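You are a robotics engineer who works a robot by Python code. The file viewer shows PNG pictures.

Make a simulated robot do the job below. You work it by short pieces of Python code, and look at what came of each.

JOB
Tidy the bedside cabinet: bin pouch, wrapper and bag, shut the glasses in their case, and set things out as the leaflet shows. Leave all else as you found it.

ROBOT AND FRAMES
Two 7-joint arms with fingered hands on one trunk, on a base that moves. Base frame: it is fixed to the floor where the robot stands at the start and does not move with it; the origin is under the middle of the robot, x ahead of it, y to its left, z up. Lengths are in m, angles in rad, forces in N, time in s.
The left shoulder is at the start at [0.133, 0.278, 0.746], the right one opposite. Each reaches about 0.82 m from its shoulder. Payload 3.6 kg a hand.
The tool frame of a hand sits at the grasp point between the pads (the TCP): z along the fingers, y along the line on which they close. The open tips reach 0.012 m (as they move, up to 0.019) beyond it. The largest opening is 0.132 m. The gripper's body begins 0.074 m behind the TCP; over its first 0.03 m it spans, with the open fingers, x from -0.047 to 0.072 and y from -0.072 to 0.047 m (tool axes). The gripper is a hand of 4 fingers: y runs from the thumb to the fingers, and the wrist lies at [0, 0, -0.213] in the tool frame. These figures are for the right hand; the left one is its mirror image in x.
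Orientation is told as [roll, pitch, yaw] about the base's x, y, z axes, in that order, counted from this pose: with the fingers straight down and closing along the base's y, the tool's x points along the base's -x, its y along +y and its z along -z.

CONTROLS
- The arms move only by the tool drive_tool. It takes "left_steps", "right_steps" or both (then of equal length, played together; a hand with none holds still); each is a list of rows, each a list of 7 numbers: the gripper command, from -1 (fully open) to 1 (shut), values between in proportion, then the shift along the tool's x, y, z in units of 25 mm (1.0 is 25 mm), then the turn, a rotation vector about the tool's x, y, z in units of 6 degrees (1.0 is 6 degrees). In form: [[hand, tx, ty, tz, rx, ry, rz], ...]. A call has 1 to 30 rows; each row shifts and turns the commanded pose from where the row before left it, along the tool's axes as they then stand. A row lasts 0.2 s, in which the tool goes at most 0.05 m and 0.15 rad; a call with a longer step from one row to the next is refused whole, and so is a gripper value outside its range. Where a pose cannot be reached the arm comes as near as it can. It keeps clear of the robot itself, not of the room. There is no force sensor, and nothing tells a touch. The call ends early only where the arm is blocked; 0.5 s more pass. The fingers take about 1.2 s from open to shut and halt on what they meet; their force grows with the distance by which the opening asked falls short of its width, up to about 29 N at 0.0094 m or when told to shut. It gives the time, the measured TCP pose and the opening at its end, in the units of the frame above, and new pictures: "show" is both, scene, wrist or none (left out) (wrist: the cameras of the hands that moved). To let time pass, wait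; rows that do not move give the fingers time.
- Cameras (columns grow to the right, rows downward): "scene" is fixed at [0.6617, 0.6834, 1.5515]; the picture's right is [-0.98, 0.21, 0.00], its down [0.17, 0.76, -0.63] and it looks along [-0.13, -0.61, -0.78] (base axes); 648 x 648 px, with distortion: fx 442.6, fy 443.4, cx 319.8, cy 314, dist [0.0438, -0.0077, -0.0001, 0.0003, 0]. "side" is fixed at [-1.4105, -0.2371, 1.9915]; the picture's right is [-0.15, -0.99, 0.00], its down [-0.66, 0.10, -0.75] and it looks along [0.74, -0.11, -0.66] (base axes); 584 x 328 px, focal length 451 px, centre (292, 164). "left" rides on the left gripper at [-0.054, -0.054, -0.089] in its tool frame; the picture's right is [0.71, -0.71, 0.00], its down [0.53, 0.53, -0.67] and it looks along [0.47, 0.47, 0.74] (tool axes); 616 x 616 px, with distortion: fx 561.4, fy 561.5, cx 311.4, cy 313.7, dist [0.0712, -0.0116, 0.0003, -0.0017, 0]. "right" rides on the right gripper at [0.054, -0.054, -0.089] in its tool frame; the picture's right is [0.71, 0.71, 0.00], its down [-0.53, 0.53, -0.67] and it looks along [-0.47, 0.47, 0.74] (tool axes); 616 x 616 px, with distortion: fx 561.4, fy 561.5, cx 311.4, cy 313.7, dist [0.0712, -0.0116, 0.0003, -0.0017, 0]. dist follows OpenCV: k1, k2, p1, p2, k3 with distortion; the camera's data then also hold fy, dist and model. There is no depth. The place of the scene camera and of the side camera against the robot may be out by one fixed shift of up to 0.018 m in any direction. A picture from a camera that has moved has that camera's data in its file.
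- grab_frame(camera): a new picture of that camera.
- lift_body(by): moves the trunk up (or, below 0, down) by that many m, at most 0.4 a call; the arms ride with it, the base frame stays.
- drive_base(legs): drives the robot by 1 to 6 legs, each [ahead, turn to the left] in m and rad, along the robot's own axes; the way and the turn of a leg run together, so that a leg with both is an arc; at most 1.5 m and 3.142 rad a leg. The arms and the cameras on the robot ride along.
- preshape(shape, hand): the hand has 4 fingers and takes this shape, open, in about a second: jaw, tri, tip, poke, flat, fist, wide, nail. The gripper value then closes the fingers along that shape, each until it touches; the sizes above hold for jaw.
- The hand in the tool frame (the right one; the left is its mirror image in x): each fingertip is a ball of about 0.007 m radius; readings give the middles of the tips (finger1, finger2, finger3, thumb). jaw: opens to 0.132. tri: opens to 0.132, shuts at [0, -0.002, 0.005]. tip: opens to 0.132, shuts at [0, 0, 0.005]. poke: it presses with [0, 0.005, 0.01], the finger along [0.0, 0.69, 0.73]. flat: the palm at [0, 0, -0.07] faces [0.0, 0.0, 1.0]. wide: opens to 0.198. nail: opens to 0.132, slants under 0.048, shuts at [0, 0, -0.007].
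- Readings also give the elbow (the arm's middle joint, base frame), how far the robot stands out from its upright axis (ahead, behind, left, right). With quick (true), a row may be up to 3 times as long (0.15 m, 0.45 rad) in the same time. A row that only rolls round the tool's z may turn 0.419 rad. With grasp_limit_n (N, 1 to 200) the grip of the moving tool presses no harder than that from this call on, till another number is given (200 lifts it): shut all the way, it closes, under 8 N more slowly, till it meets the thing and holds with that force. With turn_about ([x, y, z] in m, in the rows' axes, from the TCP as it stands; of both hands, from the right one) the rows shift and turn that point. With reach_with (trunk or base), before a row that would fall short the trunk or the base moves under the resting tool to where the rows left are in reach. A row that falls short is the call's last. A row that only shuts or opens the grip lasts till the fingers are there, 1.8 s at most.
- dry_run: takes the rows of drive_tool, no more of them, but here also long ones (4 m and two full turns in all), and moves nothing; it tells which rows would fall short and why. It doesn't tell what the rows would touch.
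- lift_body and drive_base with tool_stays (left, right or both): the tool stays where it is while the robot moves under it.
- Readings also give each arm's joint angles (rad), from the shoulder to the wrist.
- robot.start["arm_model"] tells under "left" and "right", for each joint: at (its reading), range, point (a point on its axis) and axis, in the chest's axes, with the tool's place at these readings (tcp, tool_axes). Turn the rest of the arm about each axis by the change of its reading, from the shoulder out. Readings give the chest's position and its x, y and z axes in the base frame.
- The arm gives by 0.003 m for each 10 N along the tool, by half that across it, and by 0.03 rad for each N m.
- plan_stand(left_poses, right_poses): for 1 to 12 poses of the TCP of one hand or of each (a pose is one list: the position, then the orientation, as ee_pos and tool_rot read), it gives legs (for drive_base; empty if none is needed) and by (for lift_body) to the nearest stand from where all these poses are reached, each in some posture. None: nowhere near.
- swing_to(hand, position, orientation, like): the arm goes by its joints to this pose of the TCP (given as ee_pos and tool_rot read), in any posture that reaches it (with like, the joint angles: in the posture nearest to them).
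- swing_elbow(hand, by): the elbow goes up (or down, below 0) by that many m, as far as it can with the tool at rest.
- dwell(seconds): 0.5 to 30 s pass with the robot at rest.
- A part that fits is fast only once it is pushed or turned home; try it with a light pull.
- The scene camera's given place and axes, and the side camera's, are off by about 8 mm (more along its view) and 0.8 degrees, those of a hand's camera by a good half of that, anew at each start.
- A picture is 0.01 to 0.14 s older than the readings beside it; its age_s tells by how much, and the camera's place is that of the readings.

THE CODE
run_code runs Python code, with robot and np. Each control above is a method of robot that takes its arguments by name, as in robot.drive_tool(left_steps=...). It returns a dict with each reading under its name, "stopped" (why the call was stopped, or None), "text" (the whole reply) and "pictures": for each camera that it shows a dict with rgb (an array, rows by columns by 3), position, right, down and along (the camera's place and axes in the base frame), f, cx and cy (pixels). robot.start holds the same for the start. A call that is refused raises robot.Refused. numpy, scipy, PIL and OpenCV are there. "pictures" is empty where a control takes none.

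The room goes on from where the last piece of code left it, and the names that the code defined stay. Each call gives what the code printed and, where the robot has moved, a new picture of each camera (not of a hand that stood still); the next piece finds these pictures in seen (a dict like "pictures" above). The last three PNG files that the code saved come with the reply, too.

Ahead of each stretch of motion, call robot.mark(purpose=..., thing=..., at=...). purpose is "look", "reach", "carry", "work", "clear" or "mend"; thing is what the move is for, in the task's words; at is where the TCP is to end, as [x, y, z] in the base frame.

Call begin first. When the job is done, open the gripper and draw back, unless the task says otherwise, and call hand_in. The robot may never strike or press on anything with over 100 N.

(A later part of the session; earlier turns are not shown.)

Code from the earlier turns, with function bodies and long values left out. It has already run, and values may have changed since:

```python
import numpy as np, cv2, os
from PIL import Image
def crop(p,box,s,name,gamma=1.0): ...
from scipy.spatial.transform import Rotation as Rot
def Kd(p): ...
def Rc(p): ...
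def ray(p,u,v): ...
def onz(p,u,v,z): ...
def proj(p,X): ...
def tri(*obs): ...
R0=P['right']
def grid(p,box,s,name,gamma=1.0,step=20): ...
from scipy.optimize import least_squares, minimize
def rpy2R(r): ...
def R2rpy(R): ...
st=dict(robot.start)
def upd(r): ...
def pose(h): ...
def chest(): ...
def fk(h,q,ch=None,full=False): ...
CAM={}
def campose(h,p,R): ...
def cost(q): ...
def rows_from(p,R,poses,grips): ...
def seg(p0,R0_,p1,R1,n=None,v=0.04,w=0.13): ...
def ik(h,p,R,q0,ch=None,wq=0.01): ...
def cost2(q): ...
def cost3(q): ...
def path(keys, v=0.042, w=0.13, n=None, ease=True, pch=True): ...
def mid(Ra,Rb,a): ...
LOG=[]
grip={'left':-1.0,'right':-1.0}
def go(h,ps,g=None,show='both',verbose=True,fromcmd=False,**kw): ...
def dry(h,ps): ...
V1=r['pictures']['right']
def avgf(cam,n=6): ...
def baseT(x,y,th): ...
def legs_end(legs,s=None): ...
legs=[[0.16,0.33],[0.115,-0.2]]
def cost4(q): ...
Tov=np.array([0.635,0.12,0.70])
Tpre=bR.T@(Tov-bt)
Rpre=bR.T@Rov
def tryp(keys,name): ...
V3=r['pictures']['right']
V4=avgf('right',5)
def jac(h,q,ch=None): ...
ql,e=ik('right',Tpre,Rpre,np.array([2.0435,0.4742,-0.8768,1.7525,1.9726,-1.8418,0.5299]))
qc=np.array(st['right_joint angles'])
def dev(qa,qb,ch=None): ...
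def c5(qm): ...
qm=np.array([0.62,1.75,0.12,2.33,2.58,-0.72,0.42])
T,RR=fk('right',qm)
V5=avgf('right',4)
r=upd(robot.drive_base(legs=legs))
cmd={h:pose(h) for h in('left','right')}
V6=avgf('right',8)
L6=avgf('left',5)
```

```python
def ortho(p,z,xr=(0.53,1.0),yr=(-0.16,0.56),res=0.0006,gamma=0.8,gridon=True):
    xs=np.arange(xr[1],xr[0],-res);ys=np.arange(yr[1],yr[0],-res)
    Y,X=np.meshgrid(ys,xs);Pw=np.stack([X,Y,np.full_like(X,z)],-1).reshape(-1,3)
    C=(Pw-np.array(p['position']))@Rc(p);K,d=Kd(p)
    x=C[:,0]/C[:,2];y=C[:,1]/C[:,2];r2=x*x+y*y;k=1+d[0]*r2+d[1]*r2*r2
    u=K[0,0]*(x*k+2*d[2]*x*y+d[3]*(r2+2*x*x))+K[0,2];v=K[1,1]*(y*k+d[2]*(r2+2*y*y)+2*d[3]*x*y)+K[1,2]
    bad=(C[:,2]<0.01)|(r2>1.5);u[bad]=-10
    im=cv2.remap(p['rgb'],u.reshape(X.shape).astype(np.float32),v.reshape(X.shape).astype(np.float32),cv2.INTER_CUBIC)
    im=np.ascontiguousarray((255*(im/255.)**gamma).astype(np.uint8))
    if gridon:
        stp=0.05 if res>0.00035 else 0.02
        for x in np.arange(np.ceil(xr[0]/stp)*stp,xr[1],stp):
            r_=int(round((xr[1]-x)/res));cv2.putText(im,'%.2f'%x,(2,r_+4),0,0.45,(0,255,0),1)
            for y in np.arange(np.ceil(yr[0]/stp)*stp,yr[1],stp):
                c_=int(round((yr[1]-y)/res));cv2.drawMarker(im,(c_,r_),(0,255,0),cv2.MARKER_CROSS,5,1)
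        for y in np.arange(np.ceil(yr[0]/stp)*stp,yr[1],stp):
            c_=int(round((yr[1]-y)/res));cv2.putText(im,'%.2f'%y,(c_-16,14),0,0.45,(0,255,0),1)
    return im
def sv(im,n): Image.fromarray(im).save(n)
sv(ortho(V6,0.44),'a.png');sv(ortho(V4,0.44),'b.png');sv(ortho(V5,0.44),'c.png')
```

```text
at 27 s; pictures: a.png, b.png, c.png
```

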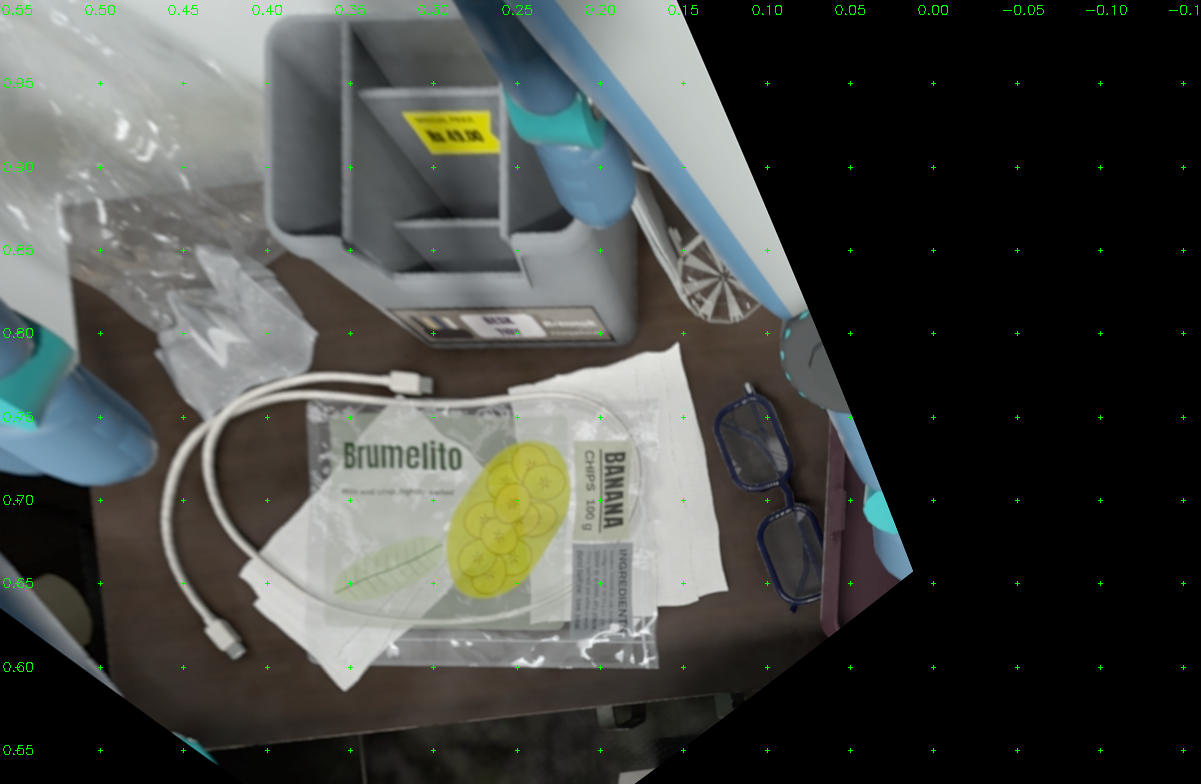

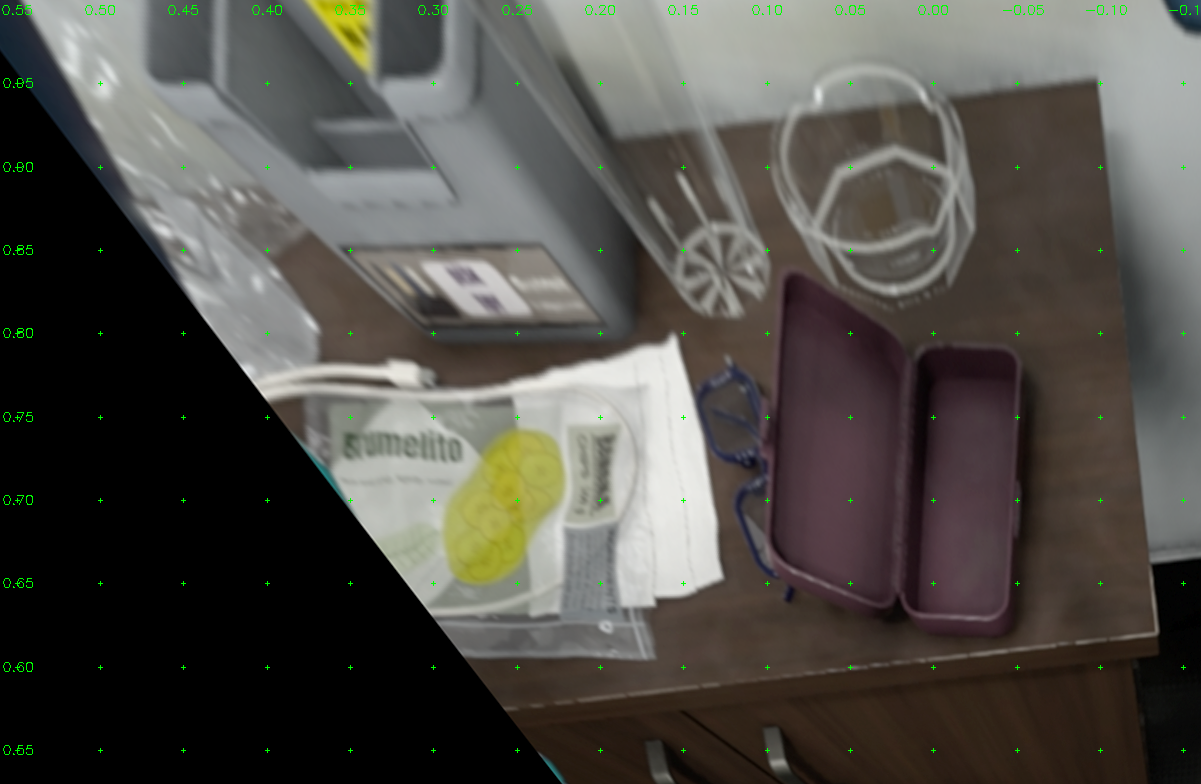

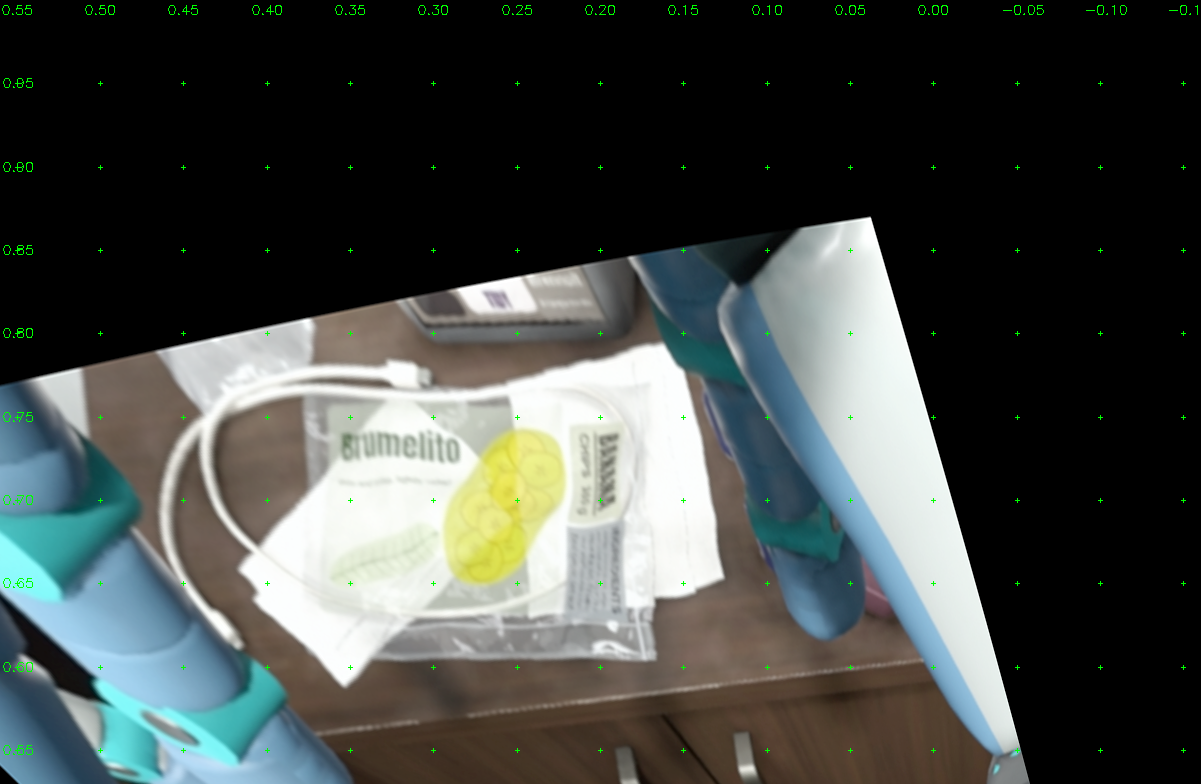

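```python
def tips(h):
    p,R=pose(h);return p+np.array(st[h+'_fingertips'])@R.T
out=[]
for h,V in(('right',V6),('left',L6)):
    uv=proj(V,tips(h));dd=(tips(h)-V['position'])@V['along'];print(h,uv,dd)
    im=cv2.resize(V['rgb'],None,fx=4,fy=4,interpolation=cv2.INTER_CUBIC)
    for (u,v),z in zip(uv,dd):
        cv2.circle(im,(int((u+.5)*4),int((v+.5)*4)),int(4*561*0.007/z),(255,0,0),1);cv2.drawMarker(im,(int((u+.5)*4),int((v+.5)*4)),(255,0,0))
    out.append(np.hstack([im[1560:2060,250:750],im[1560:2060,1770:2270]]))
sv(np.vstack(out),'a.png')
# patch matching on maps
def gray(im): return cv2.cvtColor(im,cv2.COLOR_RGB2GRAY).astype(np.float32)
def sweep(views,xy,zs,half=0.012,res=0.0004):
    best=[]
    for z in zs:
        ims_=[]
        for V in views:
            o,r_=views[0]['position'],None
            c=o+(np.array([xy[0],xy[1],0.44])-o)*(z-o[2])/(0.44-o[2])
            g=gray(ortho(V,z,(c[0]-half,c[0]+half-1e-6),(c[1]-half,c[1]+half-1e-6),res,1.0,False));g=cv2.GaussianBlur(g,(0,0),1.5);g=(g-g.mean())/(g.std()+1e-6);ims_.append(g)
        best.append(np.mean([(ims_[0]*g).mean() for g in ims_[1:]]))
    i=int(np.argmax(best));return round(zs[i],4),round(best[i],2)
zs=np.arange(0.425,0.48,0.001)
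for nm,xy in [('tissue c1',(0.646,0.125)),('tissue c2',(0.587,0.353)),('tissue c3',(0.655,0.414)),('pouch corner',(0.60,0.166)),('plug',(0.77,0.315)),('Bru',(0.726,0.345)),('lito',(0.725,0.29)),('BANANA top',(0.725,0.193)),('BANANA bot',(0.688,0.193)),('label join',(0.675,0.215)),('yellow front',(0.643,0.27)),('yellow rear',(0.734,0.24)),('yellow mid',(0.68,0.26)),('yellow left',(0.67,0.29)),('leaf',(0.66,0.33)),('ingr',(0.62,0.215)),('cable',(0.627,0.29))]:
    print(nm,sweep([V6,V5],xy,zs),sweep([V6,V4],xy,zs))
```

```text
right [[641.8371  14.0612]
 [492.1982 426.2298]
 [119.6837 427.8156]
 [-52.8345   6.2321]] [0.0872 0.1555 0.1549 0.0857]
left [[-34.8536  21.3493]
 [125.1014 437.123 ]
 [502.1071 436.4308]
 [670.4559  22.3945]] [0.0859 0.1545 0.1551 0.0865]
tissue c1 (np.float64(0.448), np.float32(0.98)) (np.float64(0.446), np.float32(0.94))
tissue c2 (np.float64(0.443), np.float32(0.99)) (np.float64(0.425), np.float32(0.0))
tissue c3 (np.float64(0.444), np.float32(0.98)) (np.float64(0.425), np.float32(0.0))
pouch corner (np.float64(0.446), np.float32(0.95)) (np.float64(0.446), np.float32(0.88))
plug (np.float64(0.447), np.float32(0.9)) (np.float64(0.448), np.float32(0.79))
Bru (np.float64(0.448), np.float32(0.84)) (np.float64(0.447), np.float32(0.45))
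lito (np.float64(0.446), np.float32(0.94)) (np.float64(0.448), np.float32(0.64))
BANANA top (np.float64(0.455), np.float32(0.92)) (np.float64(0.453), np.float32(0.8))
BANANA bot (np.float64(0.456), np.float32(0.86)) (np.float64(0.454), np.float32(0.71))
label join (np.float64(0.453), np.float32(0.97)) (np.float64(0.449), np.float32(0.84))
yellow front (np.float64(0.448), np.float32(0.61)) (np.float64(0.425), np.float32(0.67))
yellow rear (np.float64(0.45), np.float32(0.87)) (np.float64(0.45), np.float32(0.57))
yellow mid (np.float64(0.45), np.float32(0.78)) (np.float64(0.477), np.float32(0.52))
yellow left (np.float64(0.449), np.float32(0.89)) (np.float64(0.444), np.float32(0.77))
leaf (np.float64(0.45), np.float32(0.59)) (np.float64(0.425), np.float32(-0.09))
ingr (np.float64(0.435), np.float32(0.55)) (np.float64(0.436), np.float32(0.36))
cable (np.float64(0.447), np.float32(0.59)) (np.float64(0.448), np.float32(0.34))
at 27 s; pictures: a.png
```

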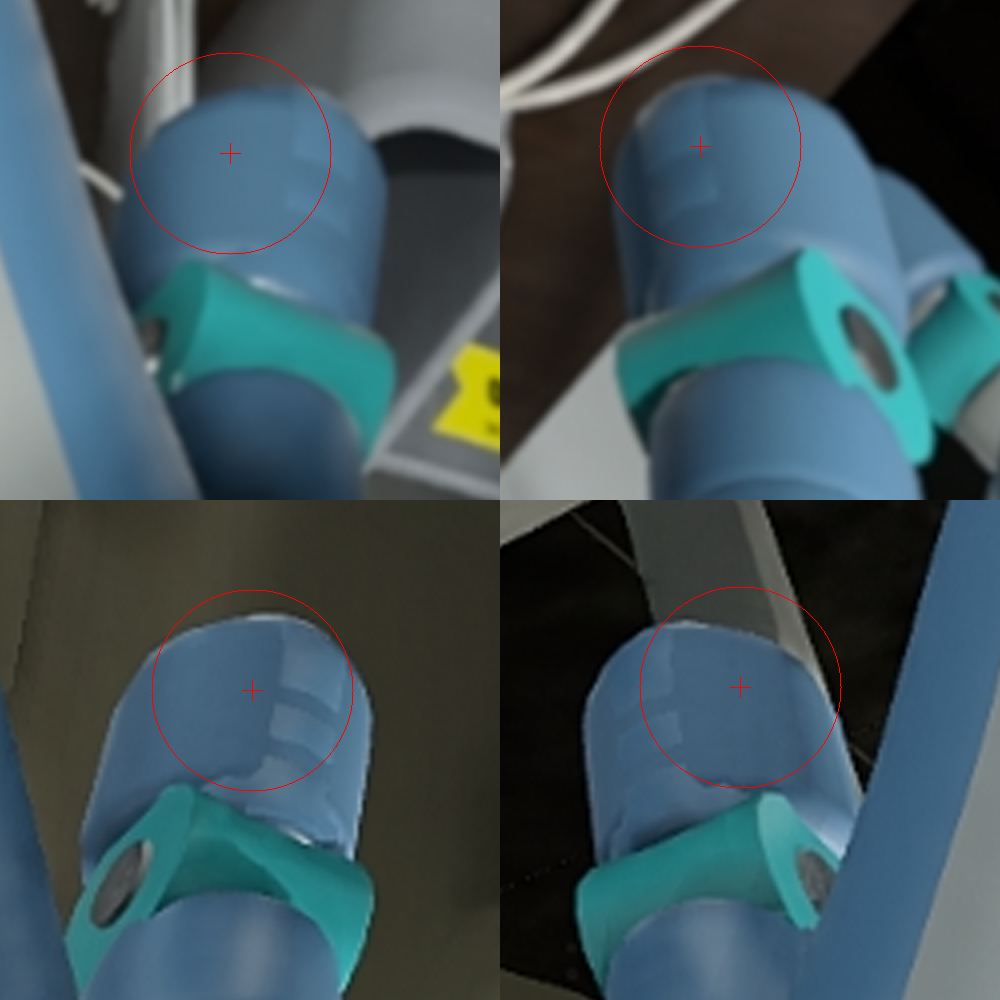

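```python
CAM0={}
for h,V in(('right',V6),('left',L6)):
    p,R=pose(h);CAM0[h]=(R.T@(V['position']-p),R.T@Rc(V));print(CAM0[h][0],CAM[h][0],Rot.from_matrix(CAM0[h][1].T@CAM[h][1]).as_rotvec())
def match(Vref,V,X,half=0.012,srch=0.012,res=0.0004):
    def patch(W,hf): return cv2.GaussianBlur(gray(ortho(W,X[2],(X[0]-hf,X[0]+hf+res/2),(X[1]-hf,X[1]+hf+res/2),res,1.0,False)),(0,0),1.5)
    uv=proj(V,X)[0]
    if not(5<uv[0]<V['rgb'].shape[1]-5 and 5<uv[1]<V['rgb'].shape[0]-5): return None
    a=patch(Vref,half);b=patch(V,half+srch)
    m=cv2.matchTemplate(b,a,cv2.TM_CCOEFF_NORMED);_,mx_,_,(i,j)=cv2.minMaxLoc(m)
    if not(0<i<m.shape[1]-1 and 0<j<m.shape[0]-1): return None
    di=0.5*(m[j,i-1]-m[j,i+1])/(m[j,i-1]-2*m[j,i]+m[j,i+1]);dj=0.5*(m[j-1,i]-m[j+1,i])/(m[j-1,i]-2*m[j,i]+m[j+1,i])
    sh=np.array([-(j+dj-(m.shape[0]-1)/2)*res,-(i+di-(m.shape[1]-1)/2)*res,0])
    return proj(V,X+sh)[0],mx_,sh
views={'R0':R0,'V1':V1,'V3':V3,'V4':V4,'V5':V5,'V6':V6,'L6':L6}
hand={k:('left' if k[0]=='L' else 'right') for k in views}
feats={'t1':('V6',0.646,0.125),'t2':('V6',0.587,0.353),'t3':('V6',0.655,0.414),'t4':('V6',0.793,0.153),'t5':('V6',0.638,0.406),'pc':('V6',0.60,0.166),'plugA':('V6',0.77,0.315),'plugB':('V6',0.615,0.425),'lito':('V6',0.725,0.29),'Bru':('V6',0.726,0.345),'star':('V6',0.835,0.127),'tc':('V6',0.767,0.253),'FR':('V4',0.62,-0.133),'RR':('V4',0.952,-0.098),'FL':('L6',None,None),'t6':('V6',0.637,0.167),'t7':('V6',0.627,0.24)}
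OBS={}
for k,(ref,x,y) in feats.items():
    V=views[ref]
    uv=proj(V,[x,y,0.44])[0] if x is not None else np.array([288,303.])
    X=onz(V,*uv,0.445);ob={ref:uv};s_=''
    for vn,W in views.items():
        if vn==ref: continue
        m=match(V,W,X)
        if m is not None and m[1]>0.86: ob[vn]=m[0];s_+=' %s %.2f (%.1f,%.1f)'%(vn,m[1],m[2][0]*1e3,m[2][1]*1e3)
    OBS[k]=(X,ob);print(k,X,s_)
```

```text
[ 0.0542 -0.0526 -0.0894] [ 0.0533 -0.0533 -0.0899] [ 0.0026 -0.0005 -0.0011]
[-0.0549 -0.0535 -0.088 ] [-0.0545 -0.0528 -0.0889] [ 0.0005 -0.002  -0.0026]
t1 [0.6453 0.1243 0.445 ]  R0 0.97 (5.6,2.9) V3 0.98 (0.7,1.0) V4 0.98 (2.1,-0.7) V5 0.98 (2.1,0.6)
t2 [0.5871 0.3491 0.445 ]  R0 0.99 (1.7,-3.5) V5 1.00 (-1.2,-1.0) L6 0.94 (-9.0,2.6)
t3 [0.6541 0.4092 0.445 ]  R0 0.98 (3.6,-1.9) V5 0.99 (-0.7,-1.0) L6 0.99 (-8.8,3.0)
t4 [0.7902 0.1519 0.445 ]  R0 0.96 (7.8,2.5) V1 0.97 (7.5,2.4) V3 0.98 (-0.9,-1.1) V4 0.98 (1.0,-2.1) V5 0.92 (-0.3,5.8)
t5 [0.6374 0.4013 0.445 ]  R0 1.00 (3.4,-2.1) V5 1.00 (-0.8,-0.8) L6 0.99 (-8.9,3.3)
pc [0.5999 0.1647 0.445 ]  R0 0.94 (4.3,2.4) V4 0.94 (1.7,-0.6) V5 0.95 (0.8,0.3)
plugA [0.7675 0.3116 0.445 ]  V4 0.93 (2.0,-2.6) V5 0.91 (1.6,0.1)
plugB [0.6147 0.4201 0.445 ]  R0 0.93 (8.8,1.3) V5 0.91 (1.9,-2.0) L6 0.92 (-10.7,1.9)
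lito [0.7232 0.287  0.445 ]  R0 0.90 (7.0,1.5) V4 0.92 (1.6,-2.9) V5 0.96 (1.1,0.1)
Bru [0.7241 0.3412 0.445 ] 
star [0.8316 0.1263 0.445 ] 
tc [0.7646 0.2505 0.445 ]  R0 0.91 (7.3,1.7) V3 0.94 (0.5,-3.9) V4 0.96 (1.6,-3.6) V5 0.95 (1.0,0.0)
FR [ 0.6162 -0.1333  0.445 ]  V3 0.96 (-2.0,1.4)
RR [ 0.9436 -0.0988  0.445 ]  V1 1.00 (3.6,-0.0) V3 1.00 (-4.8,0.1)
FL [0.5355 0.4882 0.445 ] 
t6 [0.6364 0.1657 0.445 ]  R0 0.90 (6.0,1.8) V4 0.90 (2.3,-1.2) V5 0.97 (1.6,0.6)
t7 [0.6265 0.2377 0.445 ]
at 27 s; pictures: none, as the robot has not moved
```

```python
MT={'right':np.zeros(6),'left':np.zeros(6)}
def fix(V,h,m=None,e=None):
    m=MT[h] if m is None else m
    if e is not None: m=m+e
    M=Rc(V);W=dict(V);W['position']=np.array(V['position'])+M@m[:3];M2=M@Rot.from_rotvec(m[3:]).as_matrix()
    W['right'],W['down'],W['along']=M2[:,0],M2[:,1],M2[:,2];return W
TIPC={'right':(V6,tips('right')[[1,2]],np.array([[492.2+9,426.2-0.6],[119.7+9,427.8+0.6]])),'left':(L6,tips('left')[[1,2]],np.array([[125.1-4,437.1-1.2],[502.1-4,436.4+1.2]]))}
def bundle(OBS,drop=(),flat=()):
    ks=[k for k in OBS if len([v for v in OBS[k][1] if (k,v) not in drop])>1];vs=list(views)
    x0=np.r_[np.zeros(12),np.zeros(6*len(vs)),np.concatenate([OBS[k][0] for k in ks])]
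    def f(x,rep=False):
        m={'right':x[:6],'left':x[6:12]};e=x[12:12+6*len(vs)].reshape(-1,6);X=x[12+6*len(vs):].reshape(-1,3)
        W={v:fix(views[v],hand[v],m[hand[v]],e[i]) for i,v in enumerate(vs)}
        r=[x[:12]/np.tile([.003]*3+[.006]*3,2),(e/np.array([.0006]*3+[.0015]*3)).ravel()]
        for v in vs:
            idx=[i for i,k in enumerate(ks) if v in OBS[k][1] and (k,v) not in drop]
            if not idx: continue
            d=proj(W[v],X[idx])-np.array([OBS[ks[i]][1][v] for i in idx]);r.append(d.ravel()/0.7)
            if rep: print(v,{ks[i]:dd.round(1).tolist() for i,dd in zip(idx,d) if np.abs(dd).max()>1})
        for h,(V,T,uv) in TIPC.items():
            d=proj(fix(V,h,m[h]),T)-uv;r.append([d[:,0].mean()/1.5,d[:,1].mean()/5,(d[0,1]-d[1,1])/2.5])
        fl=[X[ks.index(k)][2] for k in flat if k in ks]
        if fl: r.append((np.array(fl)-np.mean(fl))/0.0008)
        return np.concatenate(r)
    s=least_squares(f,x0,loss='soft_l1',x_scale=0.001);f(s.x,True)
    C=np.linalg.inv(s.jac.T@s.jac);sd=np.sqrt(np.diag(C))
    print('right',s.x[:6],sd[:6]);print('left',s.x[6:12],sd[6:12])
    X=s.x[12+6*len(vs):].reshape(-1,3);sX=sd[12+6*len(vs):].reshape(-1,3)
    for k,a,b in zip(ks,X,sX): print(k,a,b)
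    MT['right'],MT['left']=s.x[:6].copy(),s.x[6:12].copy()
    return dict(zip(ks,X))
XB=bundle(OBS,drop=[('t4','V5')],flat=('FR','RR'))
```

```text
R0 {}
V1 {}
V3 {'tc': [1.0, -0.4]}
V4 {}
V5 {}
V6 {}
L6 {}
right [-0.0049 -0.0022 -0.0023 -0.0082  0.0161  0.0036] [0.0009 0.0014 0.0015 0.0034 0.0036 0.0024]
left [ 0.0011 -0.0012 -0.0025  0.0053 -0.0012 -0.0037] [0.001  0.0021 0.0028 0.0077 0.0054 0.0044]
t1 [0.6427 0.1244 0.4526] [0.0012 0.0012 0.0018]
t2 [0.585  0.3484 0.452 ] [0.0014 0.0014 0.002 ]
t3 [0.651  0.4069 0.4546] [0.0015 0.0015 0.0025]
t4 [0.7843 0.1513 0.4542] [0.0015 0.0016 0.0022]
t5 [0.6346 0.3995 0.4541] [0.0015 0.0015 0.0024]
pc [0.598  0.1645 0.452 ] [0.0012 0.0012 0.0018]
plugA [0.7616 0.3078 0.4568] [0.0018 0.002  0.0027]
plugB [0.6122 0.415  0.4573] [0.0015 0.0015 0.0024]
lito [0.7189 0.2844 0.455 ] [0.0015 0.0017 0.0023]
tc [0.76   0.2483 0.4544] [0.0016 0.0018 0.0024]
FR [ 0.6128 -0.131   0.4503] [0.0032 0.0011 0.0042]
RR [ 0.9403 -0.0938  0.4503] [0.0069 0.0022 0.0041]
t6 [0.6342 0.165  0.4528] [0.0012 0.0012 0.0018]
at 27 s; pictures: none, as the robot has not moved
```

```python
def gw(w): return float(np.clip(1-2*w/0.132,-1,1))
def go2(pl,pr,gl=None,gr=None,show='both',dryrun=False,**kw):
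    n_=max(len(pl),len(pr));pl=list(pl)+[pl[-1]]*(n_-len(pl));pr=list(pr)+[pr[-1]]*(n_-len(pr))
    a={}
    G={}
    for h,ps,g in(('left',pl,gl),('right',pr,gr)):
        if g is None: g=grip[h]
        gs=[g]*n_ if np.isscalar(g) else list(g)+[g[-1]]*(n_-len(g));G[h]=gs
        a[h+'_steps']=rows_from(*pose(h),ps,gs)
    if dryrun: return robot.dry_run(**a)['text']
    r=upd(robot.drive_tool(**a,show=show,**kw));LOG.append(r)
    for h,ps in(('left',pl),('right',pr)):
        grip[h]=G[h][-1];cmd[h]=ps[-1];p2,R2=pose(h)
        print(h,'t',r['time_s'],'stopped',r['stopped'],'pos',p2,'err',(p2-ps[-1][0]).round(4),'rot err',Rot.from_matrix(R2@ps[-1][1].T).as_rotvec().round(3),'w',r[h+'_grip_width'],'q',r[h+'_joint angles'])
    return r
def A(*a): return np.array(a,float)
def down(yaw,tilt=(0,0)): return Rot.from_rotvec([tilt[0],tilt[1],0]).as_matrix()@rpy2R([0,0,yaw])
pl0,Rl0=pose('left');pr0,Rr0=pose('right')
Lh=(A(0.60,0.49,0.61),down(-2.15));Rh=(A(0.685,0.26,0.535),down(-np.pi/2))
pl=path([(pl0,Rl0),(A(0.615,0.47,0.615),mid(Rl0,Lh[1],0.4)),Lh],w=0.145,ease=False)
pr=path([(pr0,Rr0),(A(0.665,0.16,0.63),mid(Rr0,Rh[1],0.6)),Rh],n=len(pl))
print(len(pl),go2(pl,pr,dryrun=True))
print(ik('left',*Lh,np.array(st['left_joint angles'])+A(0,0,0,0,0,0,-2)),ik('right',*Rh,np.array(st['right_joint angles'])))
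# left hand to the bin
for tilt,pb in[((-0.6,0.0),A(0.55,-0.28,0.50)),((-0.8,0.1),A(0.55,-0.28,0.52)),((-1.0,0.2),A(0.55,-0.28,0.55))]:
    Rb=down(-2.6,tilt);q,e=ik('left',pb,Rb,A(1.9,0.1,-1.1,1.2,-1.6,1.2,-1.5));print(Rb[:,2],q,e,fk('left',q,full=True)[2][[3,5]])
    print(robot.plan_stand(left_poses=[[*pb,*R2rpy(Rb)]])['text'])
```

```text
16 right hand would fall short: row 15, 16 (row 15: the arm would meet the robot's body; short by 0.015 m and 0.052 rad; no clear posture reaches the last pose from here; it does with the tool turned by [0.192, 0.192, 0.0] rad about the base axes; with reach_with the robot looks for a place from which the rows are in reach)
left fingertips at the last pose, as now bent (base frame): [[0.56, 0.428, 0.606], [0.661, 0.45, 0.606], [0.639, 0.551, 0.606], [0.538, 0.53, 0.606]]
right fingertips at the last pose, as now bent (base frame): [[0.686, 0.332, 0.531], [0.758, 0.26, 0.531], [0.686, 0.188, 0.531], [0.613, 0.26, 0.531]]
(array([ 0.6649,  1.424 ,  0.2383,  2.2844, -1.4117,  2.0071, -2.9225]), np.float64(0.00016040201539612453)) (array([ 2.072 ,  0.0887, -1.2974,  1.2358,  1.5488, -1.5656,  1.7154]), np.float64(8.466231980650646e-05))
[ 0.     -0.5646 -0.8253] [ 2.0583 -0.4014 -1.3772  1.0858 -1.8491  0.8896 -2.3294] 9.822587023183213e-05 [[ 0.5814  0.1262  0.7074]
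 [ 0.55   -0.1598  0.6757]]
legs: [[0.0, 0.785], [-0.1061, 0.0], [0.0, -1.309]]
by: 0.0
[-0.0895 -0.7161 -0.6922] [ 1.9549 -0.2874 -1.3691  1.2352 -1.8897  0.7167 -2.3232] 8.952991787513004e-05 [[ 0.6051  0.1589  0.6888]
 [ 0.5691 -0.1276  0.6673]]
legs: [[-0.075, 0.0], [0.0, -0.262]]
by: 0.0
[-0.1671 -0.8355 -0.5235] [ 1.8591 -0.2078 -1.3362  1.3281 -1.878   0.5567 -2.3851] 0.00011829705222042289 [[ 0.6173  0.1855  0.6683]
 [ 0.5856 -0.1022  0.6614]]
legs: [[0.0, -0.262]]
by: 0.0
at 27 s; pictures: scene, side
```

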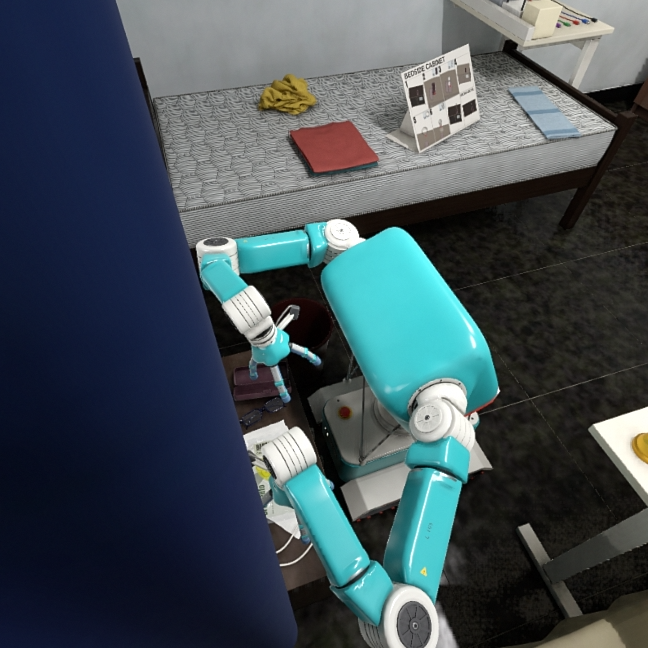

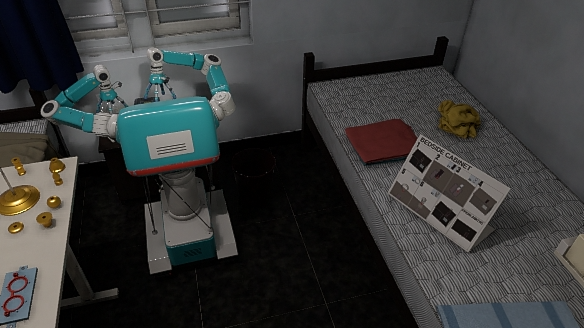

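```python
Lh=(A(0.615,0.50,0.61),down(-2.1,(0,-0.15)));Rh=(A(0.675,0.20,0.585),down(-np.pi/2))
pl=path([(pl0,Rl0),(A(0.625,0.47,0.615),mid(Rl0,Lh[1],0.45)),Lh],w=0.145,ease=False)
pr=path([(pr0,Rr0),(A(0.66,0.15,0.64),mid(Rr0,Rh[1],0.6)),Rh],n=len(pl))
t=go2(pl,pr,dryrun=True);print(t)
if 'short' not in t:
    robot.mark(purpose='reach',thing='pouch',at=Rh[0].tolist())
    r=upd(robot.preshape(shape='tip',hand='right'));print(r['right_fingertips'])
    r=go2(pl,pr,gr=np.linspace(-0.9,gw(0.058),len(pl)));print(r['right_fingertips'],r['left_elbow'])
```

```text
every row is in reach
left fingertips at the last pose, as now bent (base frame): [[0.579, 0.437, 0.601], [0.678, 0.463, 0.616], [0.651, 0.563, 0.612], [0.553, 0.537, 0.597]]
right fingertips at the last pose, as now bent (base frame): [[0.676, 0.272, 0.581], [0.748, 0.2, 0.581], [0.676, 0.128, 0.581], [0.603, 0.2, 0.581]]
[[0.0943, -0.0001, -0.007], [-0.0003, 0.0723, 0.0055], [-0.0936, 0.0009, -0.0068], [-0.0002, -0.0733, 0.0044]]
left t 32.4 stopped None pos [0.6133 0.4995 0.6121] err [-0.0017 -0.0005  0.0021] rot err [-0.004  0.003  0.053] w 0.1316 q [1.375, 2.103, -0.843, 2.363, -1.281, 1.251, -3.011]
right t 32.4 stopped None pos [0.6749 0.2    0.5859] err [-0.0001  0.      0.0009] rot err [ 0.001 -0.002  0.001] w 0.0584 q [2.18, 0.326, -1.325, 1.562, 1.712, -1.55, 1.836]
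[[0.0962, 0.0005, -0.0085], [0.0001, 0.0344, 0.0048], [-0.0911, 0.0002, -0.0046], [-0.0003, -0.0356, 0.0051]] [0.3298, 0.63, 0.8737]
at 32 s; pictures: scene, right, left, side
```

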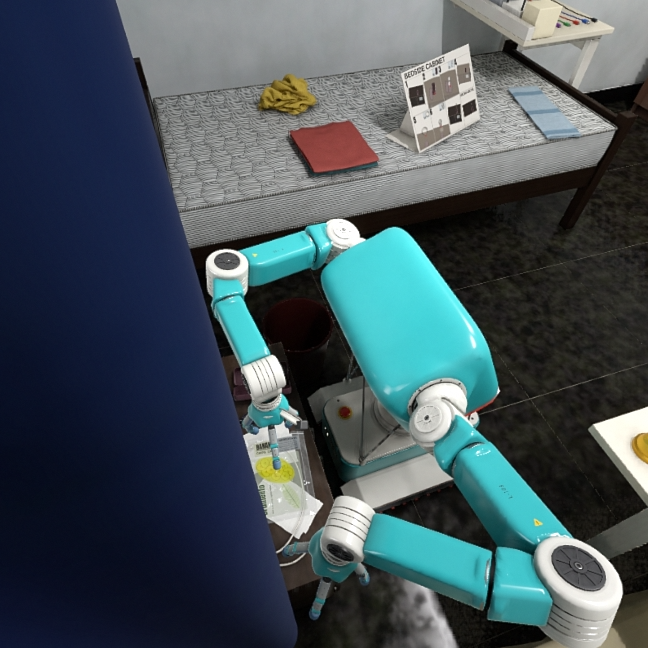

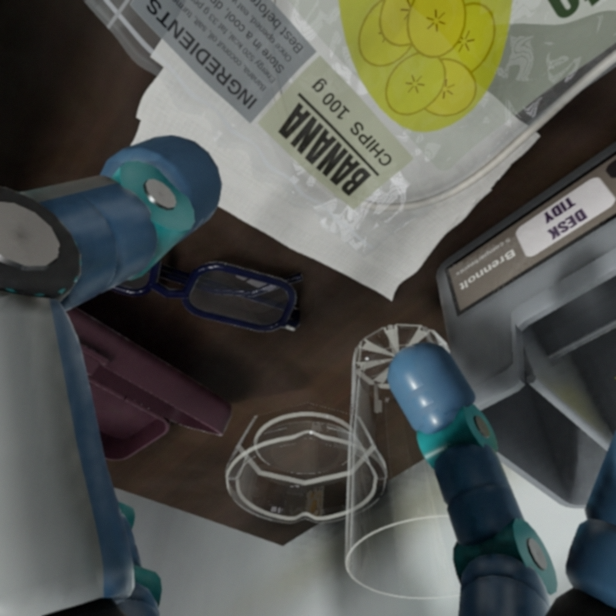

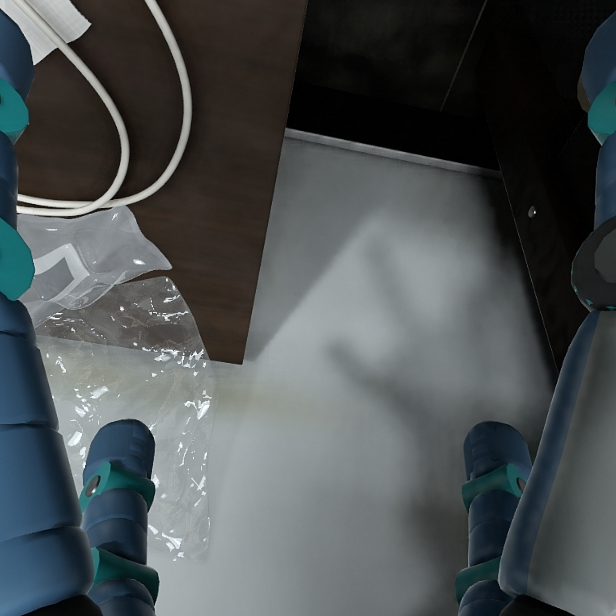

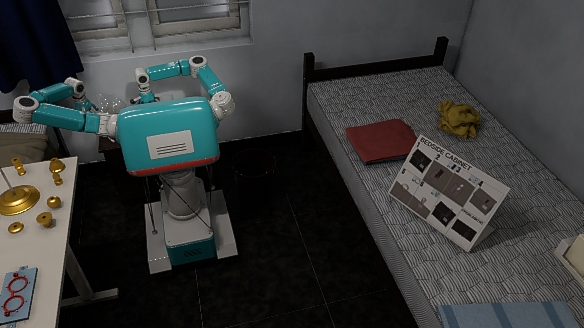

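```python
V7=avgf('right',5);L7=avgf('left',5)
views.update(V7=V7,L7=L7);hand.update(V7='right',L7='left')
def rematch(pts,thr=0.86,only=None):
    for k,(ref,uv,z) in pts.items():
        V=fix(views[ref],hand[ref]);X=onz(V,*uv,z);ob={ref:np.array(uv,float)};s_=''
        for vn,W in views.items():
            if vn==ref: continue
            m=match(V,fix(W,hand[vn]),X,half=0.01,srch=0.007)
            if m is not None and m[1]>thr: ob[vn]=m[0];s_+=' %s %.2f (%.1f,%.1f)'%(vn,m[1],m[2][0]*1e3,m[2][1]*1e3)
        OBS[k]=(X,ob);print(k,X,s_)
PT={k:(feats[k][0],OBS[k][1][feats[k][0]],XB[k][2] if k in XB else 0.452) for k in feats if k not in('Bru','star')}
PT.update(lab1=('V6',(210,279),0.459),lab2=('V6',(258,206),0.459),lab3=('V6',(300,231),0.457),lab4=('V6',(249,297),0.457),st1=('V6',(289,282),0.457),st2=('V6',(320,281),0.457),st3=('V6',(344,266),0.457),ing=('V6',(283,177),0.455),RL=('V6',(420,533),0.451),cross=('V6',(441,415),0.457))
rematch(PT)
XB=bundle(OBS,drop=[('t4','V5')],flat=('FR','RR','RL'))
```

```text
t1 [0.6439 0.124  0.4526]  R0 0.97 (-0.8,0.2) V3 0.98 (-2.5,0.9) V4 0.98 (-0.5,-0.1) V5 0.98 (-1.3,0.5)
t2 [0.586  0.3479 0.452 ]  R0 0.99 (-1.0,-0.9) V5 1.00 (-1.7,1.2) L6 0.95 (-1.4,0.6)
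t3 [0.6522 0.4063 0.4546]  R0 0.99 (-1.4,-1.1) V5 1.00 (-2.0,1.5) L6 0.99 (-1.8,0.7) L7 0.87 (2.1,4.5)
t4 [0.7851 0.1512 0.4542]  R0 0.96 (-0.6,-1.5) V1 0.96 (0.4,1.0) V3 0.98 (-1.8,0.4) V4 0.98 (0.5,-0.3) V5 0.92 (-4.0,5.8) V7 1.00 (-0.4,-1.8)
t5 [0.6357 0.3989 0.4541]  R0 0.99 (-0.9,-0.7) V5 1.00 (-2.0,1.6) L6 0.99 (-1.3,0.8)
pc [0.5993 0.1639 0.452 ]  R0 0.94 (-1.0,0.7) V4 0.94 (-1.3,0.5) V5 0.95 (-2.1,0.6)
plugA [0.7626 0.3072 0.4568]  V4 0.92 (-0.5,0.4) V5 0.88 (-1.9,0.8)
plugB [0.613  0.4144 0.4573]  R0 0.94 (0.9,-0.9) V5 0.92 (-1.5,-0.6) L6 0.91 (-1.2,1.1)
lito [0.7199 0.2839 0.455 ]  R0 0.88 (-0.7,-0.8) V4 0.92 (-0.8,0.3) V5 0.96 (-1.6,1.1)
tc [0.7605 0.2482 0.4544]  R0 0.90 (-0.3,-0.8) V3 0.94 (-1.8,-0.2) V4 0.96 (0.3,-0.2) V5 0.95 (-1.6,0.6) V7 0.99 (-1.2,-0.1)
FR [ 0.6133 -0.1314  0.4503]  V3 0.98 (-1.5,0.7)
RR [ 0.9411 -0.0941  0.4503]  V1 1.00 (0.1,0.2) V3 1.00 (-2.7,0.5) V7 0.99 (-1.2,-2.7)
FL [0.5429 0.4812 0.452 ] 
t6 [0.6351 0.1647 0.4528]  R0 0.91 (-0.2,-0.6) V4 0.90 (-0.5,-0.5) V5 0.98 (-1.8,1.0) V7 0.89 (-1.3,-3.3)
t7 [0.6254 0.2364 0.452 ]  R0 0.90 (-0.1,-0.6) V4 0.91 (2.0,-0.0) V5 0.90 (1.2,1.0)
lab1 [0.7302 0.1791 0.459 ]  V5 0.91 (-0.0,1.3) V7 0.90 (-1.0,-2.7)
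lab2 [0.6707 0.1774 0.459 ]  V3 0.88 (0.0,2.9) V4 0.91 (2.1,2.3) V5 0.93 (1.4,1.6) V7 0.97 (-1.2,-4.9)
lab3 [0.6702 0.2114 0.457 ]  R0 0.92 (2.7,1.9) V4 0.96 (1.0,1.6) V5 0.97 (0.3,1.5) V7 0.98 (-1.4,-3.3)
lab4 [0.7291 0.2101 0.457 ]  V3 0.94 (-0.1,2.7) V4 0.93 (2.5,2.0)
st1 [0.705  0.2276 0.457 ]  V5 0.88 (-1.2,1.0) V7 0.88 (-1.3,-1.3)
st2 [0.6928 0.2464 0.457 ] 
st3 [0.6744 0.2541 0.457 ] 
ing [0.6473 0.1812 0.455 ]  V5 0.99 (5.3,3.2)
RL [0.8708 0.5196 0.451 ] 
cross [0.7413 0.4216 0.457 ]  V5 0.92 (-1.8,2.3)
R0 {'plugB': [1.6, -0.5], 't7': [-0.6, 1.3]}
V1 {}
V3 {}
V4 {'t7': [1.0, -0.8]}
V5 {'plugB': [1.6, 0.3], 't6': [-1.0, 0.4]}
V6 {'t7': [-1.1, 0.2]}
L6 {}
V7 {}
L7 {}
right [-0.0037 -0.002  -0.0027 -0.0065  0.0114  0.0056] [0.0009 0.0011 0.0011 0.0026 0.0025 0.002 ]
left [ 0.0019 -0.0016 -0.0078  0.0053 -0.0062 -0.0035] [0.0014 0.002  0.0025 0.0078 0.0067 0.0038]
t1 [0.6426 0.1231 0.4525] [0.0008 0.0008 0.0014]
t2 [0.5857 0.3475 0.451 ] [0.0008 0.0012 0.0017]
t3 [0.6525 0.4071 0.4524] [0.0006 0.0007 0.0019]
t4 [0.785  0.1497 0.4536] [0.0009 0.0008 0.0016]
t5 [0.636  0.3996 0.452 ] [0.0007 0.0009 0.0019]
pc [0.598  0.1635 0.4515] [0.0008 0.0009 0.0015]
plugA [0.7631 0.307  0.455 ] [0.0014 0.0015 0.0023]
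plugB [0.6134 0.4155 0.4553] [0.0008 0.0009 0.0019]
lito [0.7198 0.2835 0.4537] [0.001  0.0011 0.0019]
tc [0.7619 0.2485 0.4519] [0.001  0.0008 0.0019]
FR [ 0.6117 -0.1318  0.4503] [0.0014 0.0008 0.0021]
RR [ 0.9379 -0.0963  0.4502] [0.0017 0.0011 0.0019]
t6 [0.6339 0.1631 0.4531] [0.0007 0.0008 0.0014]
t7 [0.6252 0.2344 0.453 ] [0.0009 0.0011 0.002 ]
lab1 [0.7291 0.1776 0.4599] [0.0008 0.0008 0.0016]
lab2 [0.6689 0.175  0.4625] [0.0007 0.0008 0.0015]
lab3 [0.6689 0.2097 0.4587] [0.0007 0.0007 0.0016]
lab4 [0.7276 0.2078 0.4594] [0.0011 0.0011 0.002 ]
st1 [0.7048 0.2271 0.4558] [0.0008 0.0007 0.0018]
ing [0.6452 0.1776 0.4631] [0.0008 0.0009 0.0018]
cross [0.7422 0.4226 0.4545] [0.0016 0.0023 0.0027]
at 32 s; pictures: none, as the robot has not moved
```

```python
ZT=0.450
F=lambda V,h='right':fix(V,h)
sv(ortho(F(V6),0.453,(0.56,0.82),(0.10,0.47),0.0003,1.2),'a.png')
sv(ortho(F(V7),0.455,(0.58,0.96),(-0.1,0.34),0.00035,0.9),'b.png')
sv(ortho(F(L7,'left'),0.452,(0.62,1.0),(0.33,0.6),0.00035,0.9),'c.png')
p,R=pose('right')
for yaw in(-np.pi/2,):
    ps=path([(p,R),(A(0.685,0.252,0.52),down(yaw)),(A(0.685,0.258,0.457),down(yaw))]);print(dry('right',ps))
```

```text
right hand would fall short: row 3 (row 3: the arm would meet the robot's body; short by 0.025 m and 0.0 rad; no clear posture reaches the last pose from here; it does with the tool turned by [0.192, 0.192, 0.0] rad about the base axes; with reach_with the robot looks for a place from which the rows are in reach)
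at 32 s; pictures: scene, side, a.png, b.png, c.png
```

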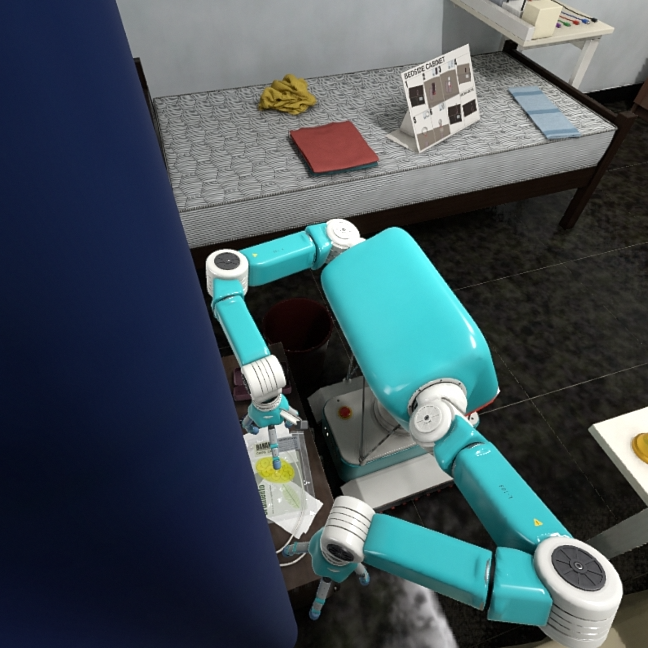

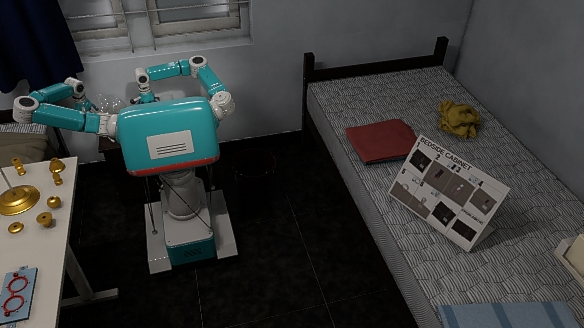

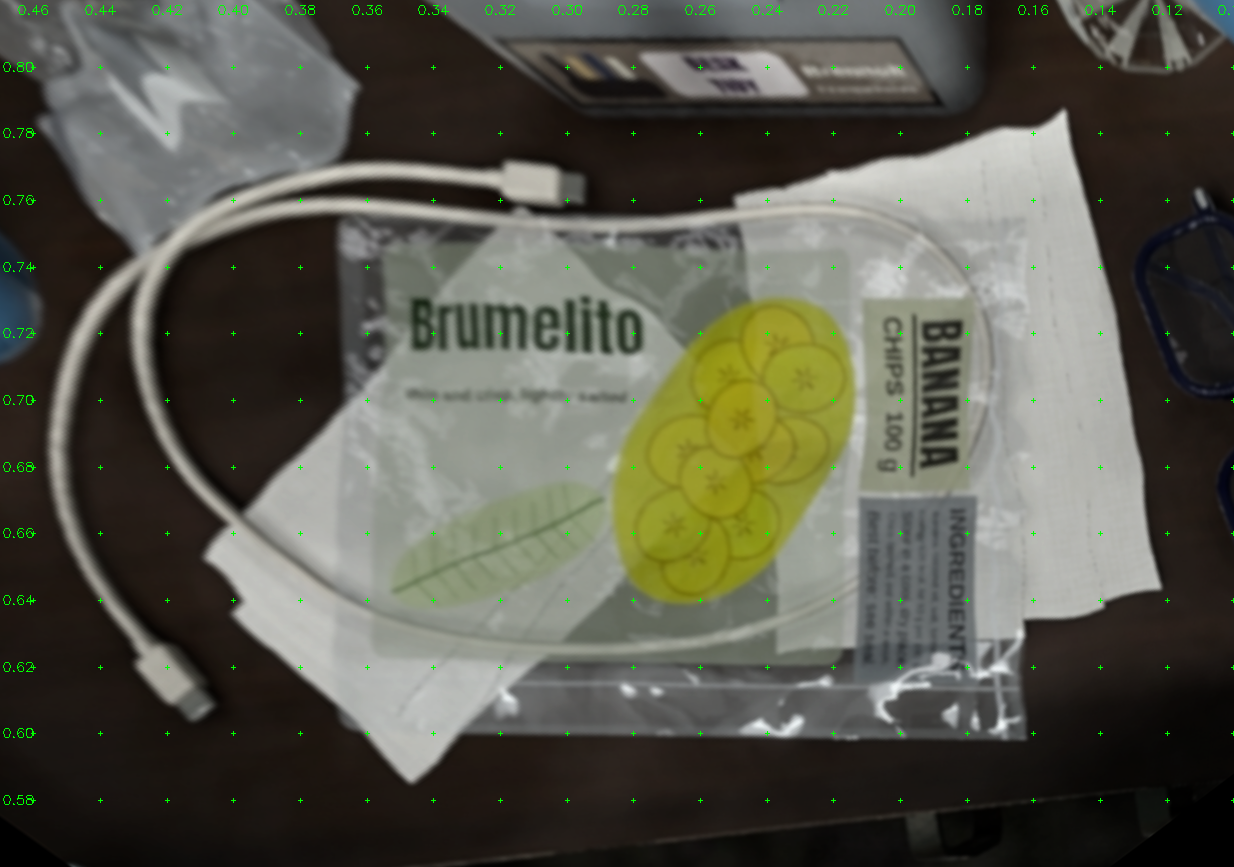

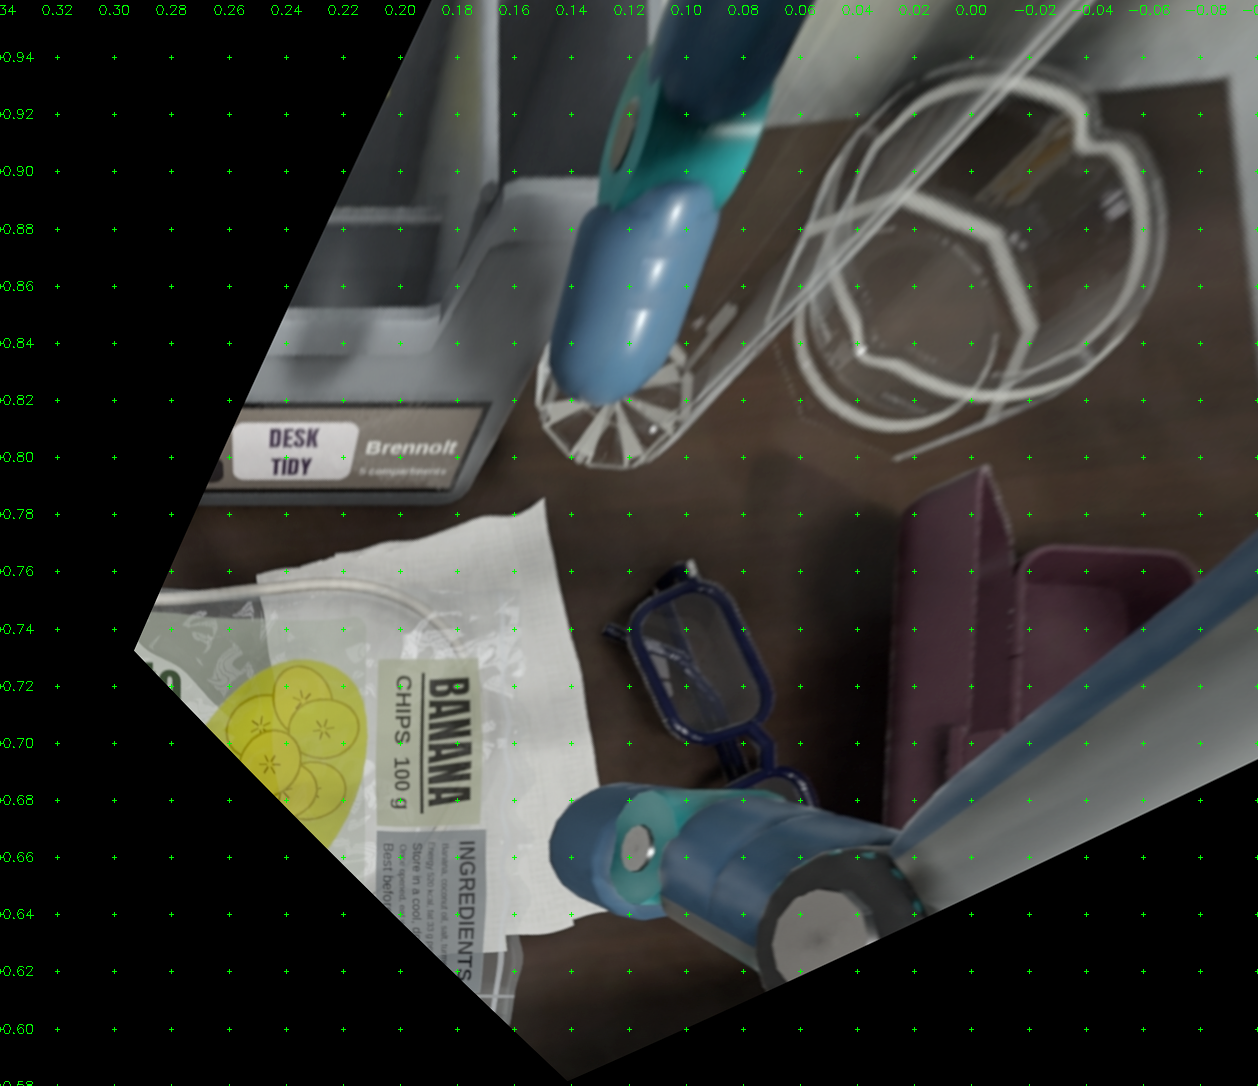

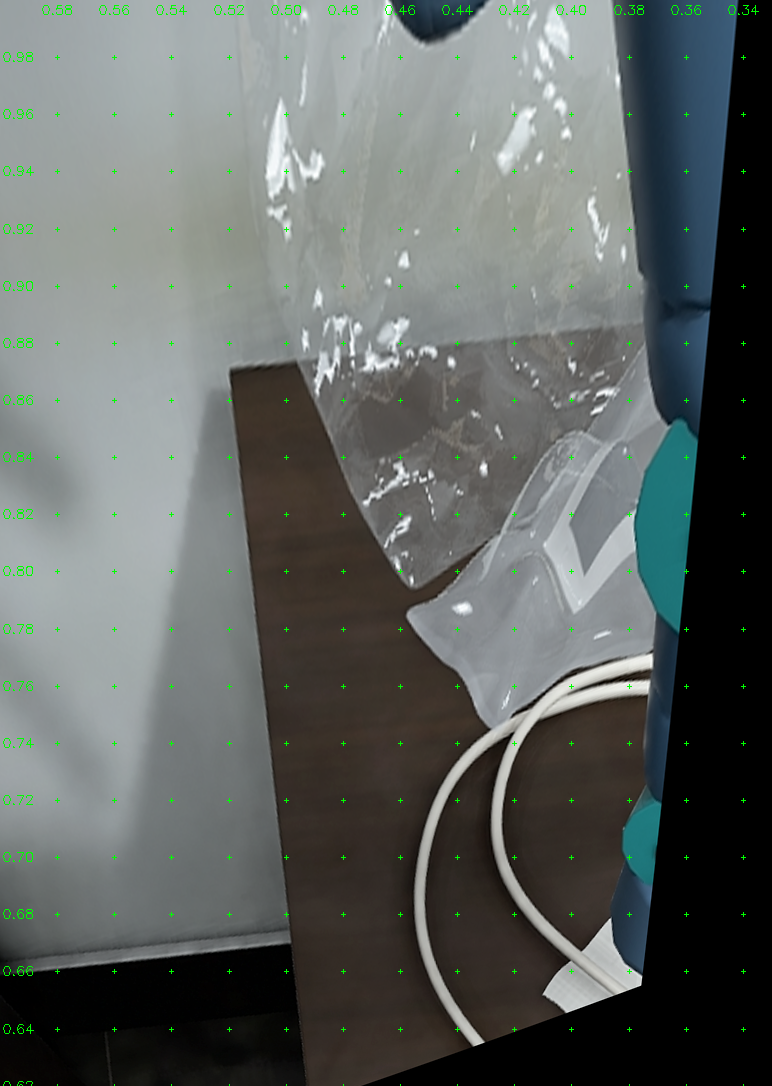

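```python
p,R=pose('right')
for tx in (0,0.05,0.09):
  for ym,zm in((0.22,0.51),(0.245,0.50)):
    Rg=down(-np.pi/2,(tx,0))
    ps=path([(p,R),(A(0.68,ym,zm),Rg),(A(0.68,0.25,0.478),Rg),(A(0.68,0.25,0.461),Rg)],v=0.02);print(tx,ym,len(ps),dry('right',ps))
Rg=down(-np.pi/2)
print(robot.plan_stand(right_poses=[[0.68,0.25,0.461,*R2rpy(Rg)],[0.68,0.25,0.53,*R2rpy(Rg)]])['text'])
```

```text
0 0.22 9 every row is in reach
0 0.245 8 every row is in reach
0.05 0.22 9 every row is in reach
0.05 0.245 8 every row is in reach
0.09 0.22 9 every row is in reach
0.09 0.245 8 every row is in reach
legs: [[0.0, -1.571], [-0.075, 0.0], [0.0, 1.571]]
by: 0.0
at 32 s; pictures: scene, side
```

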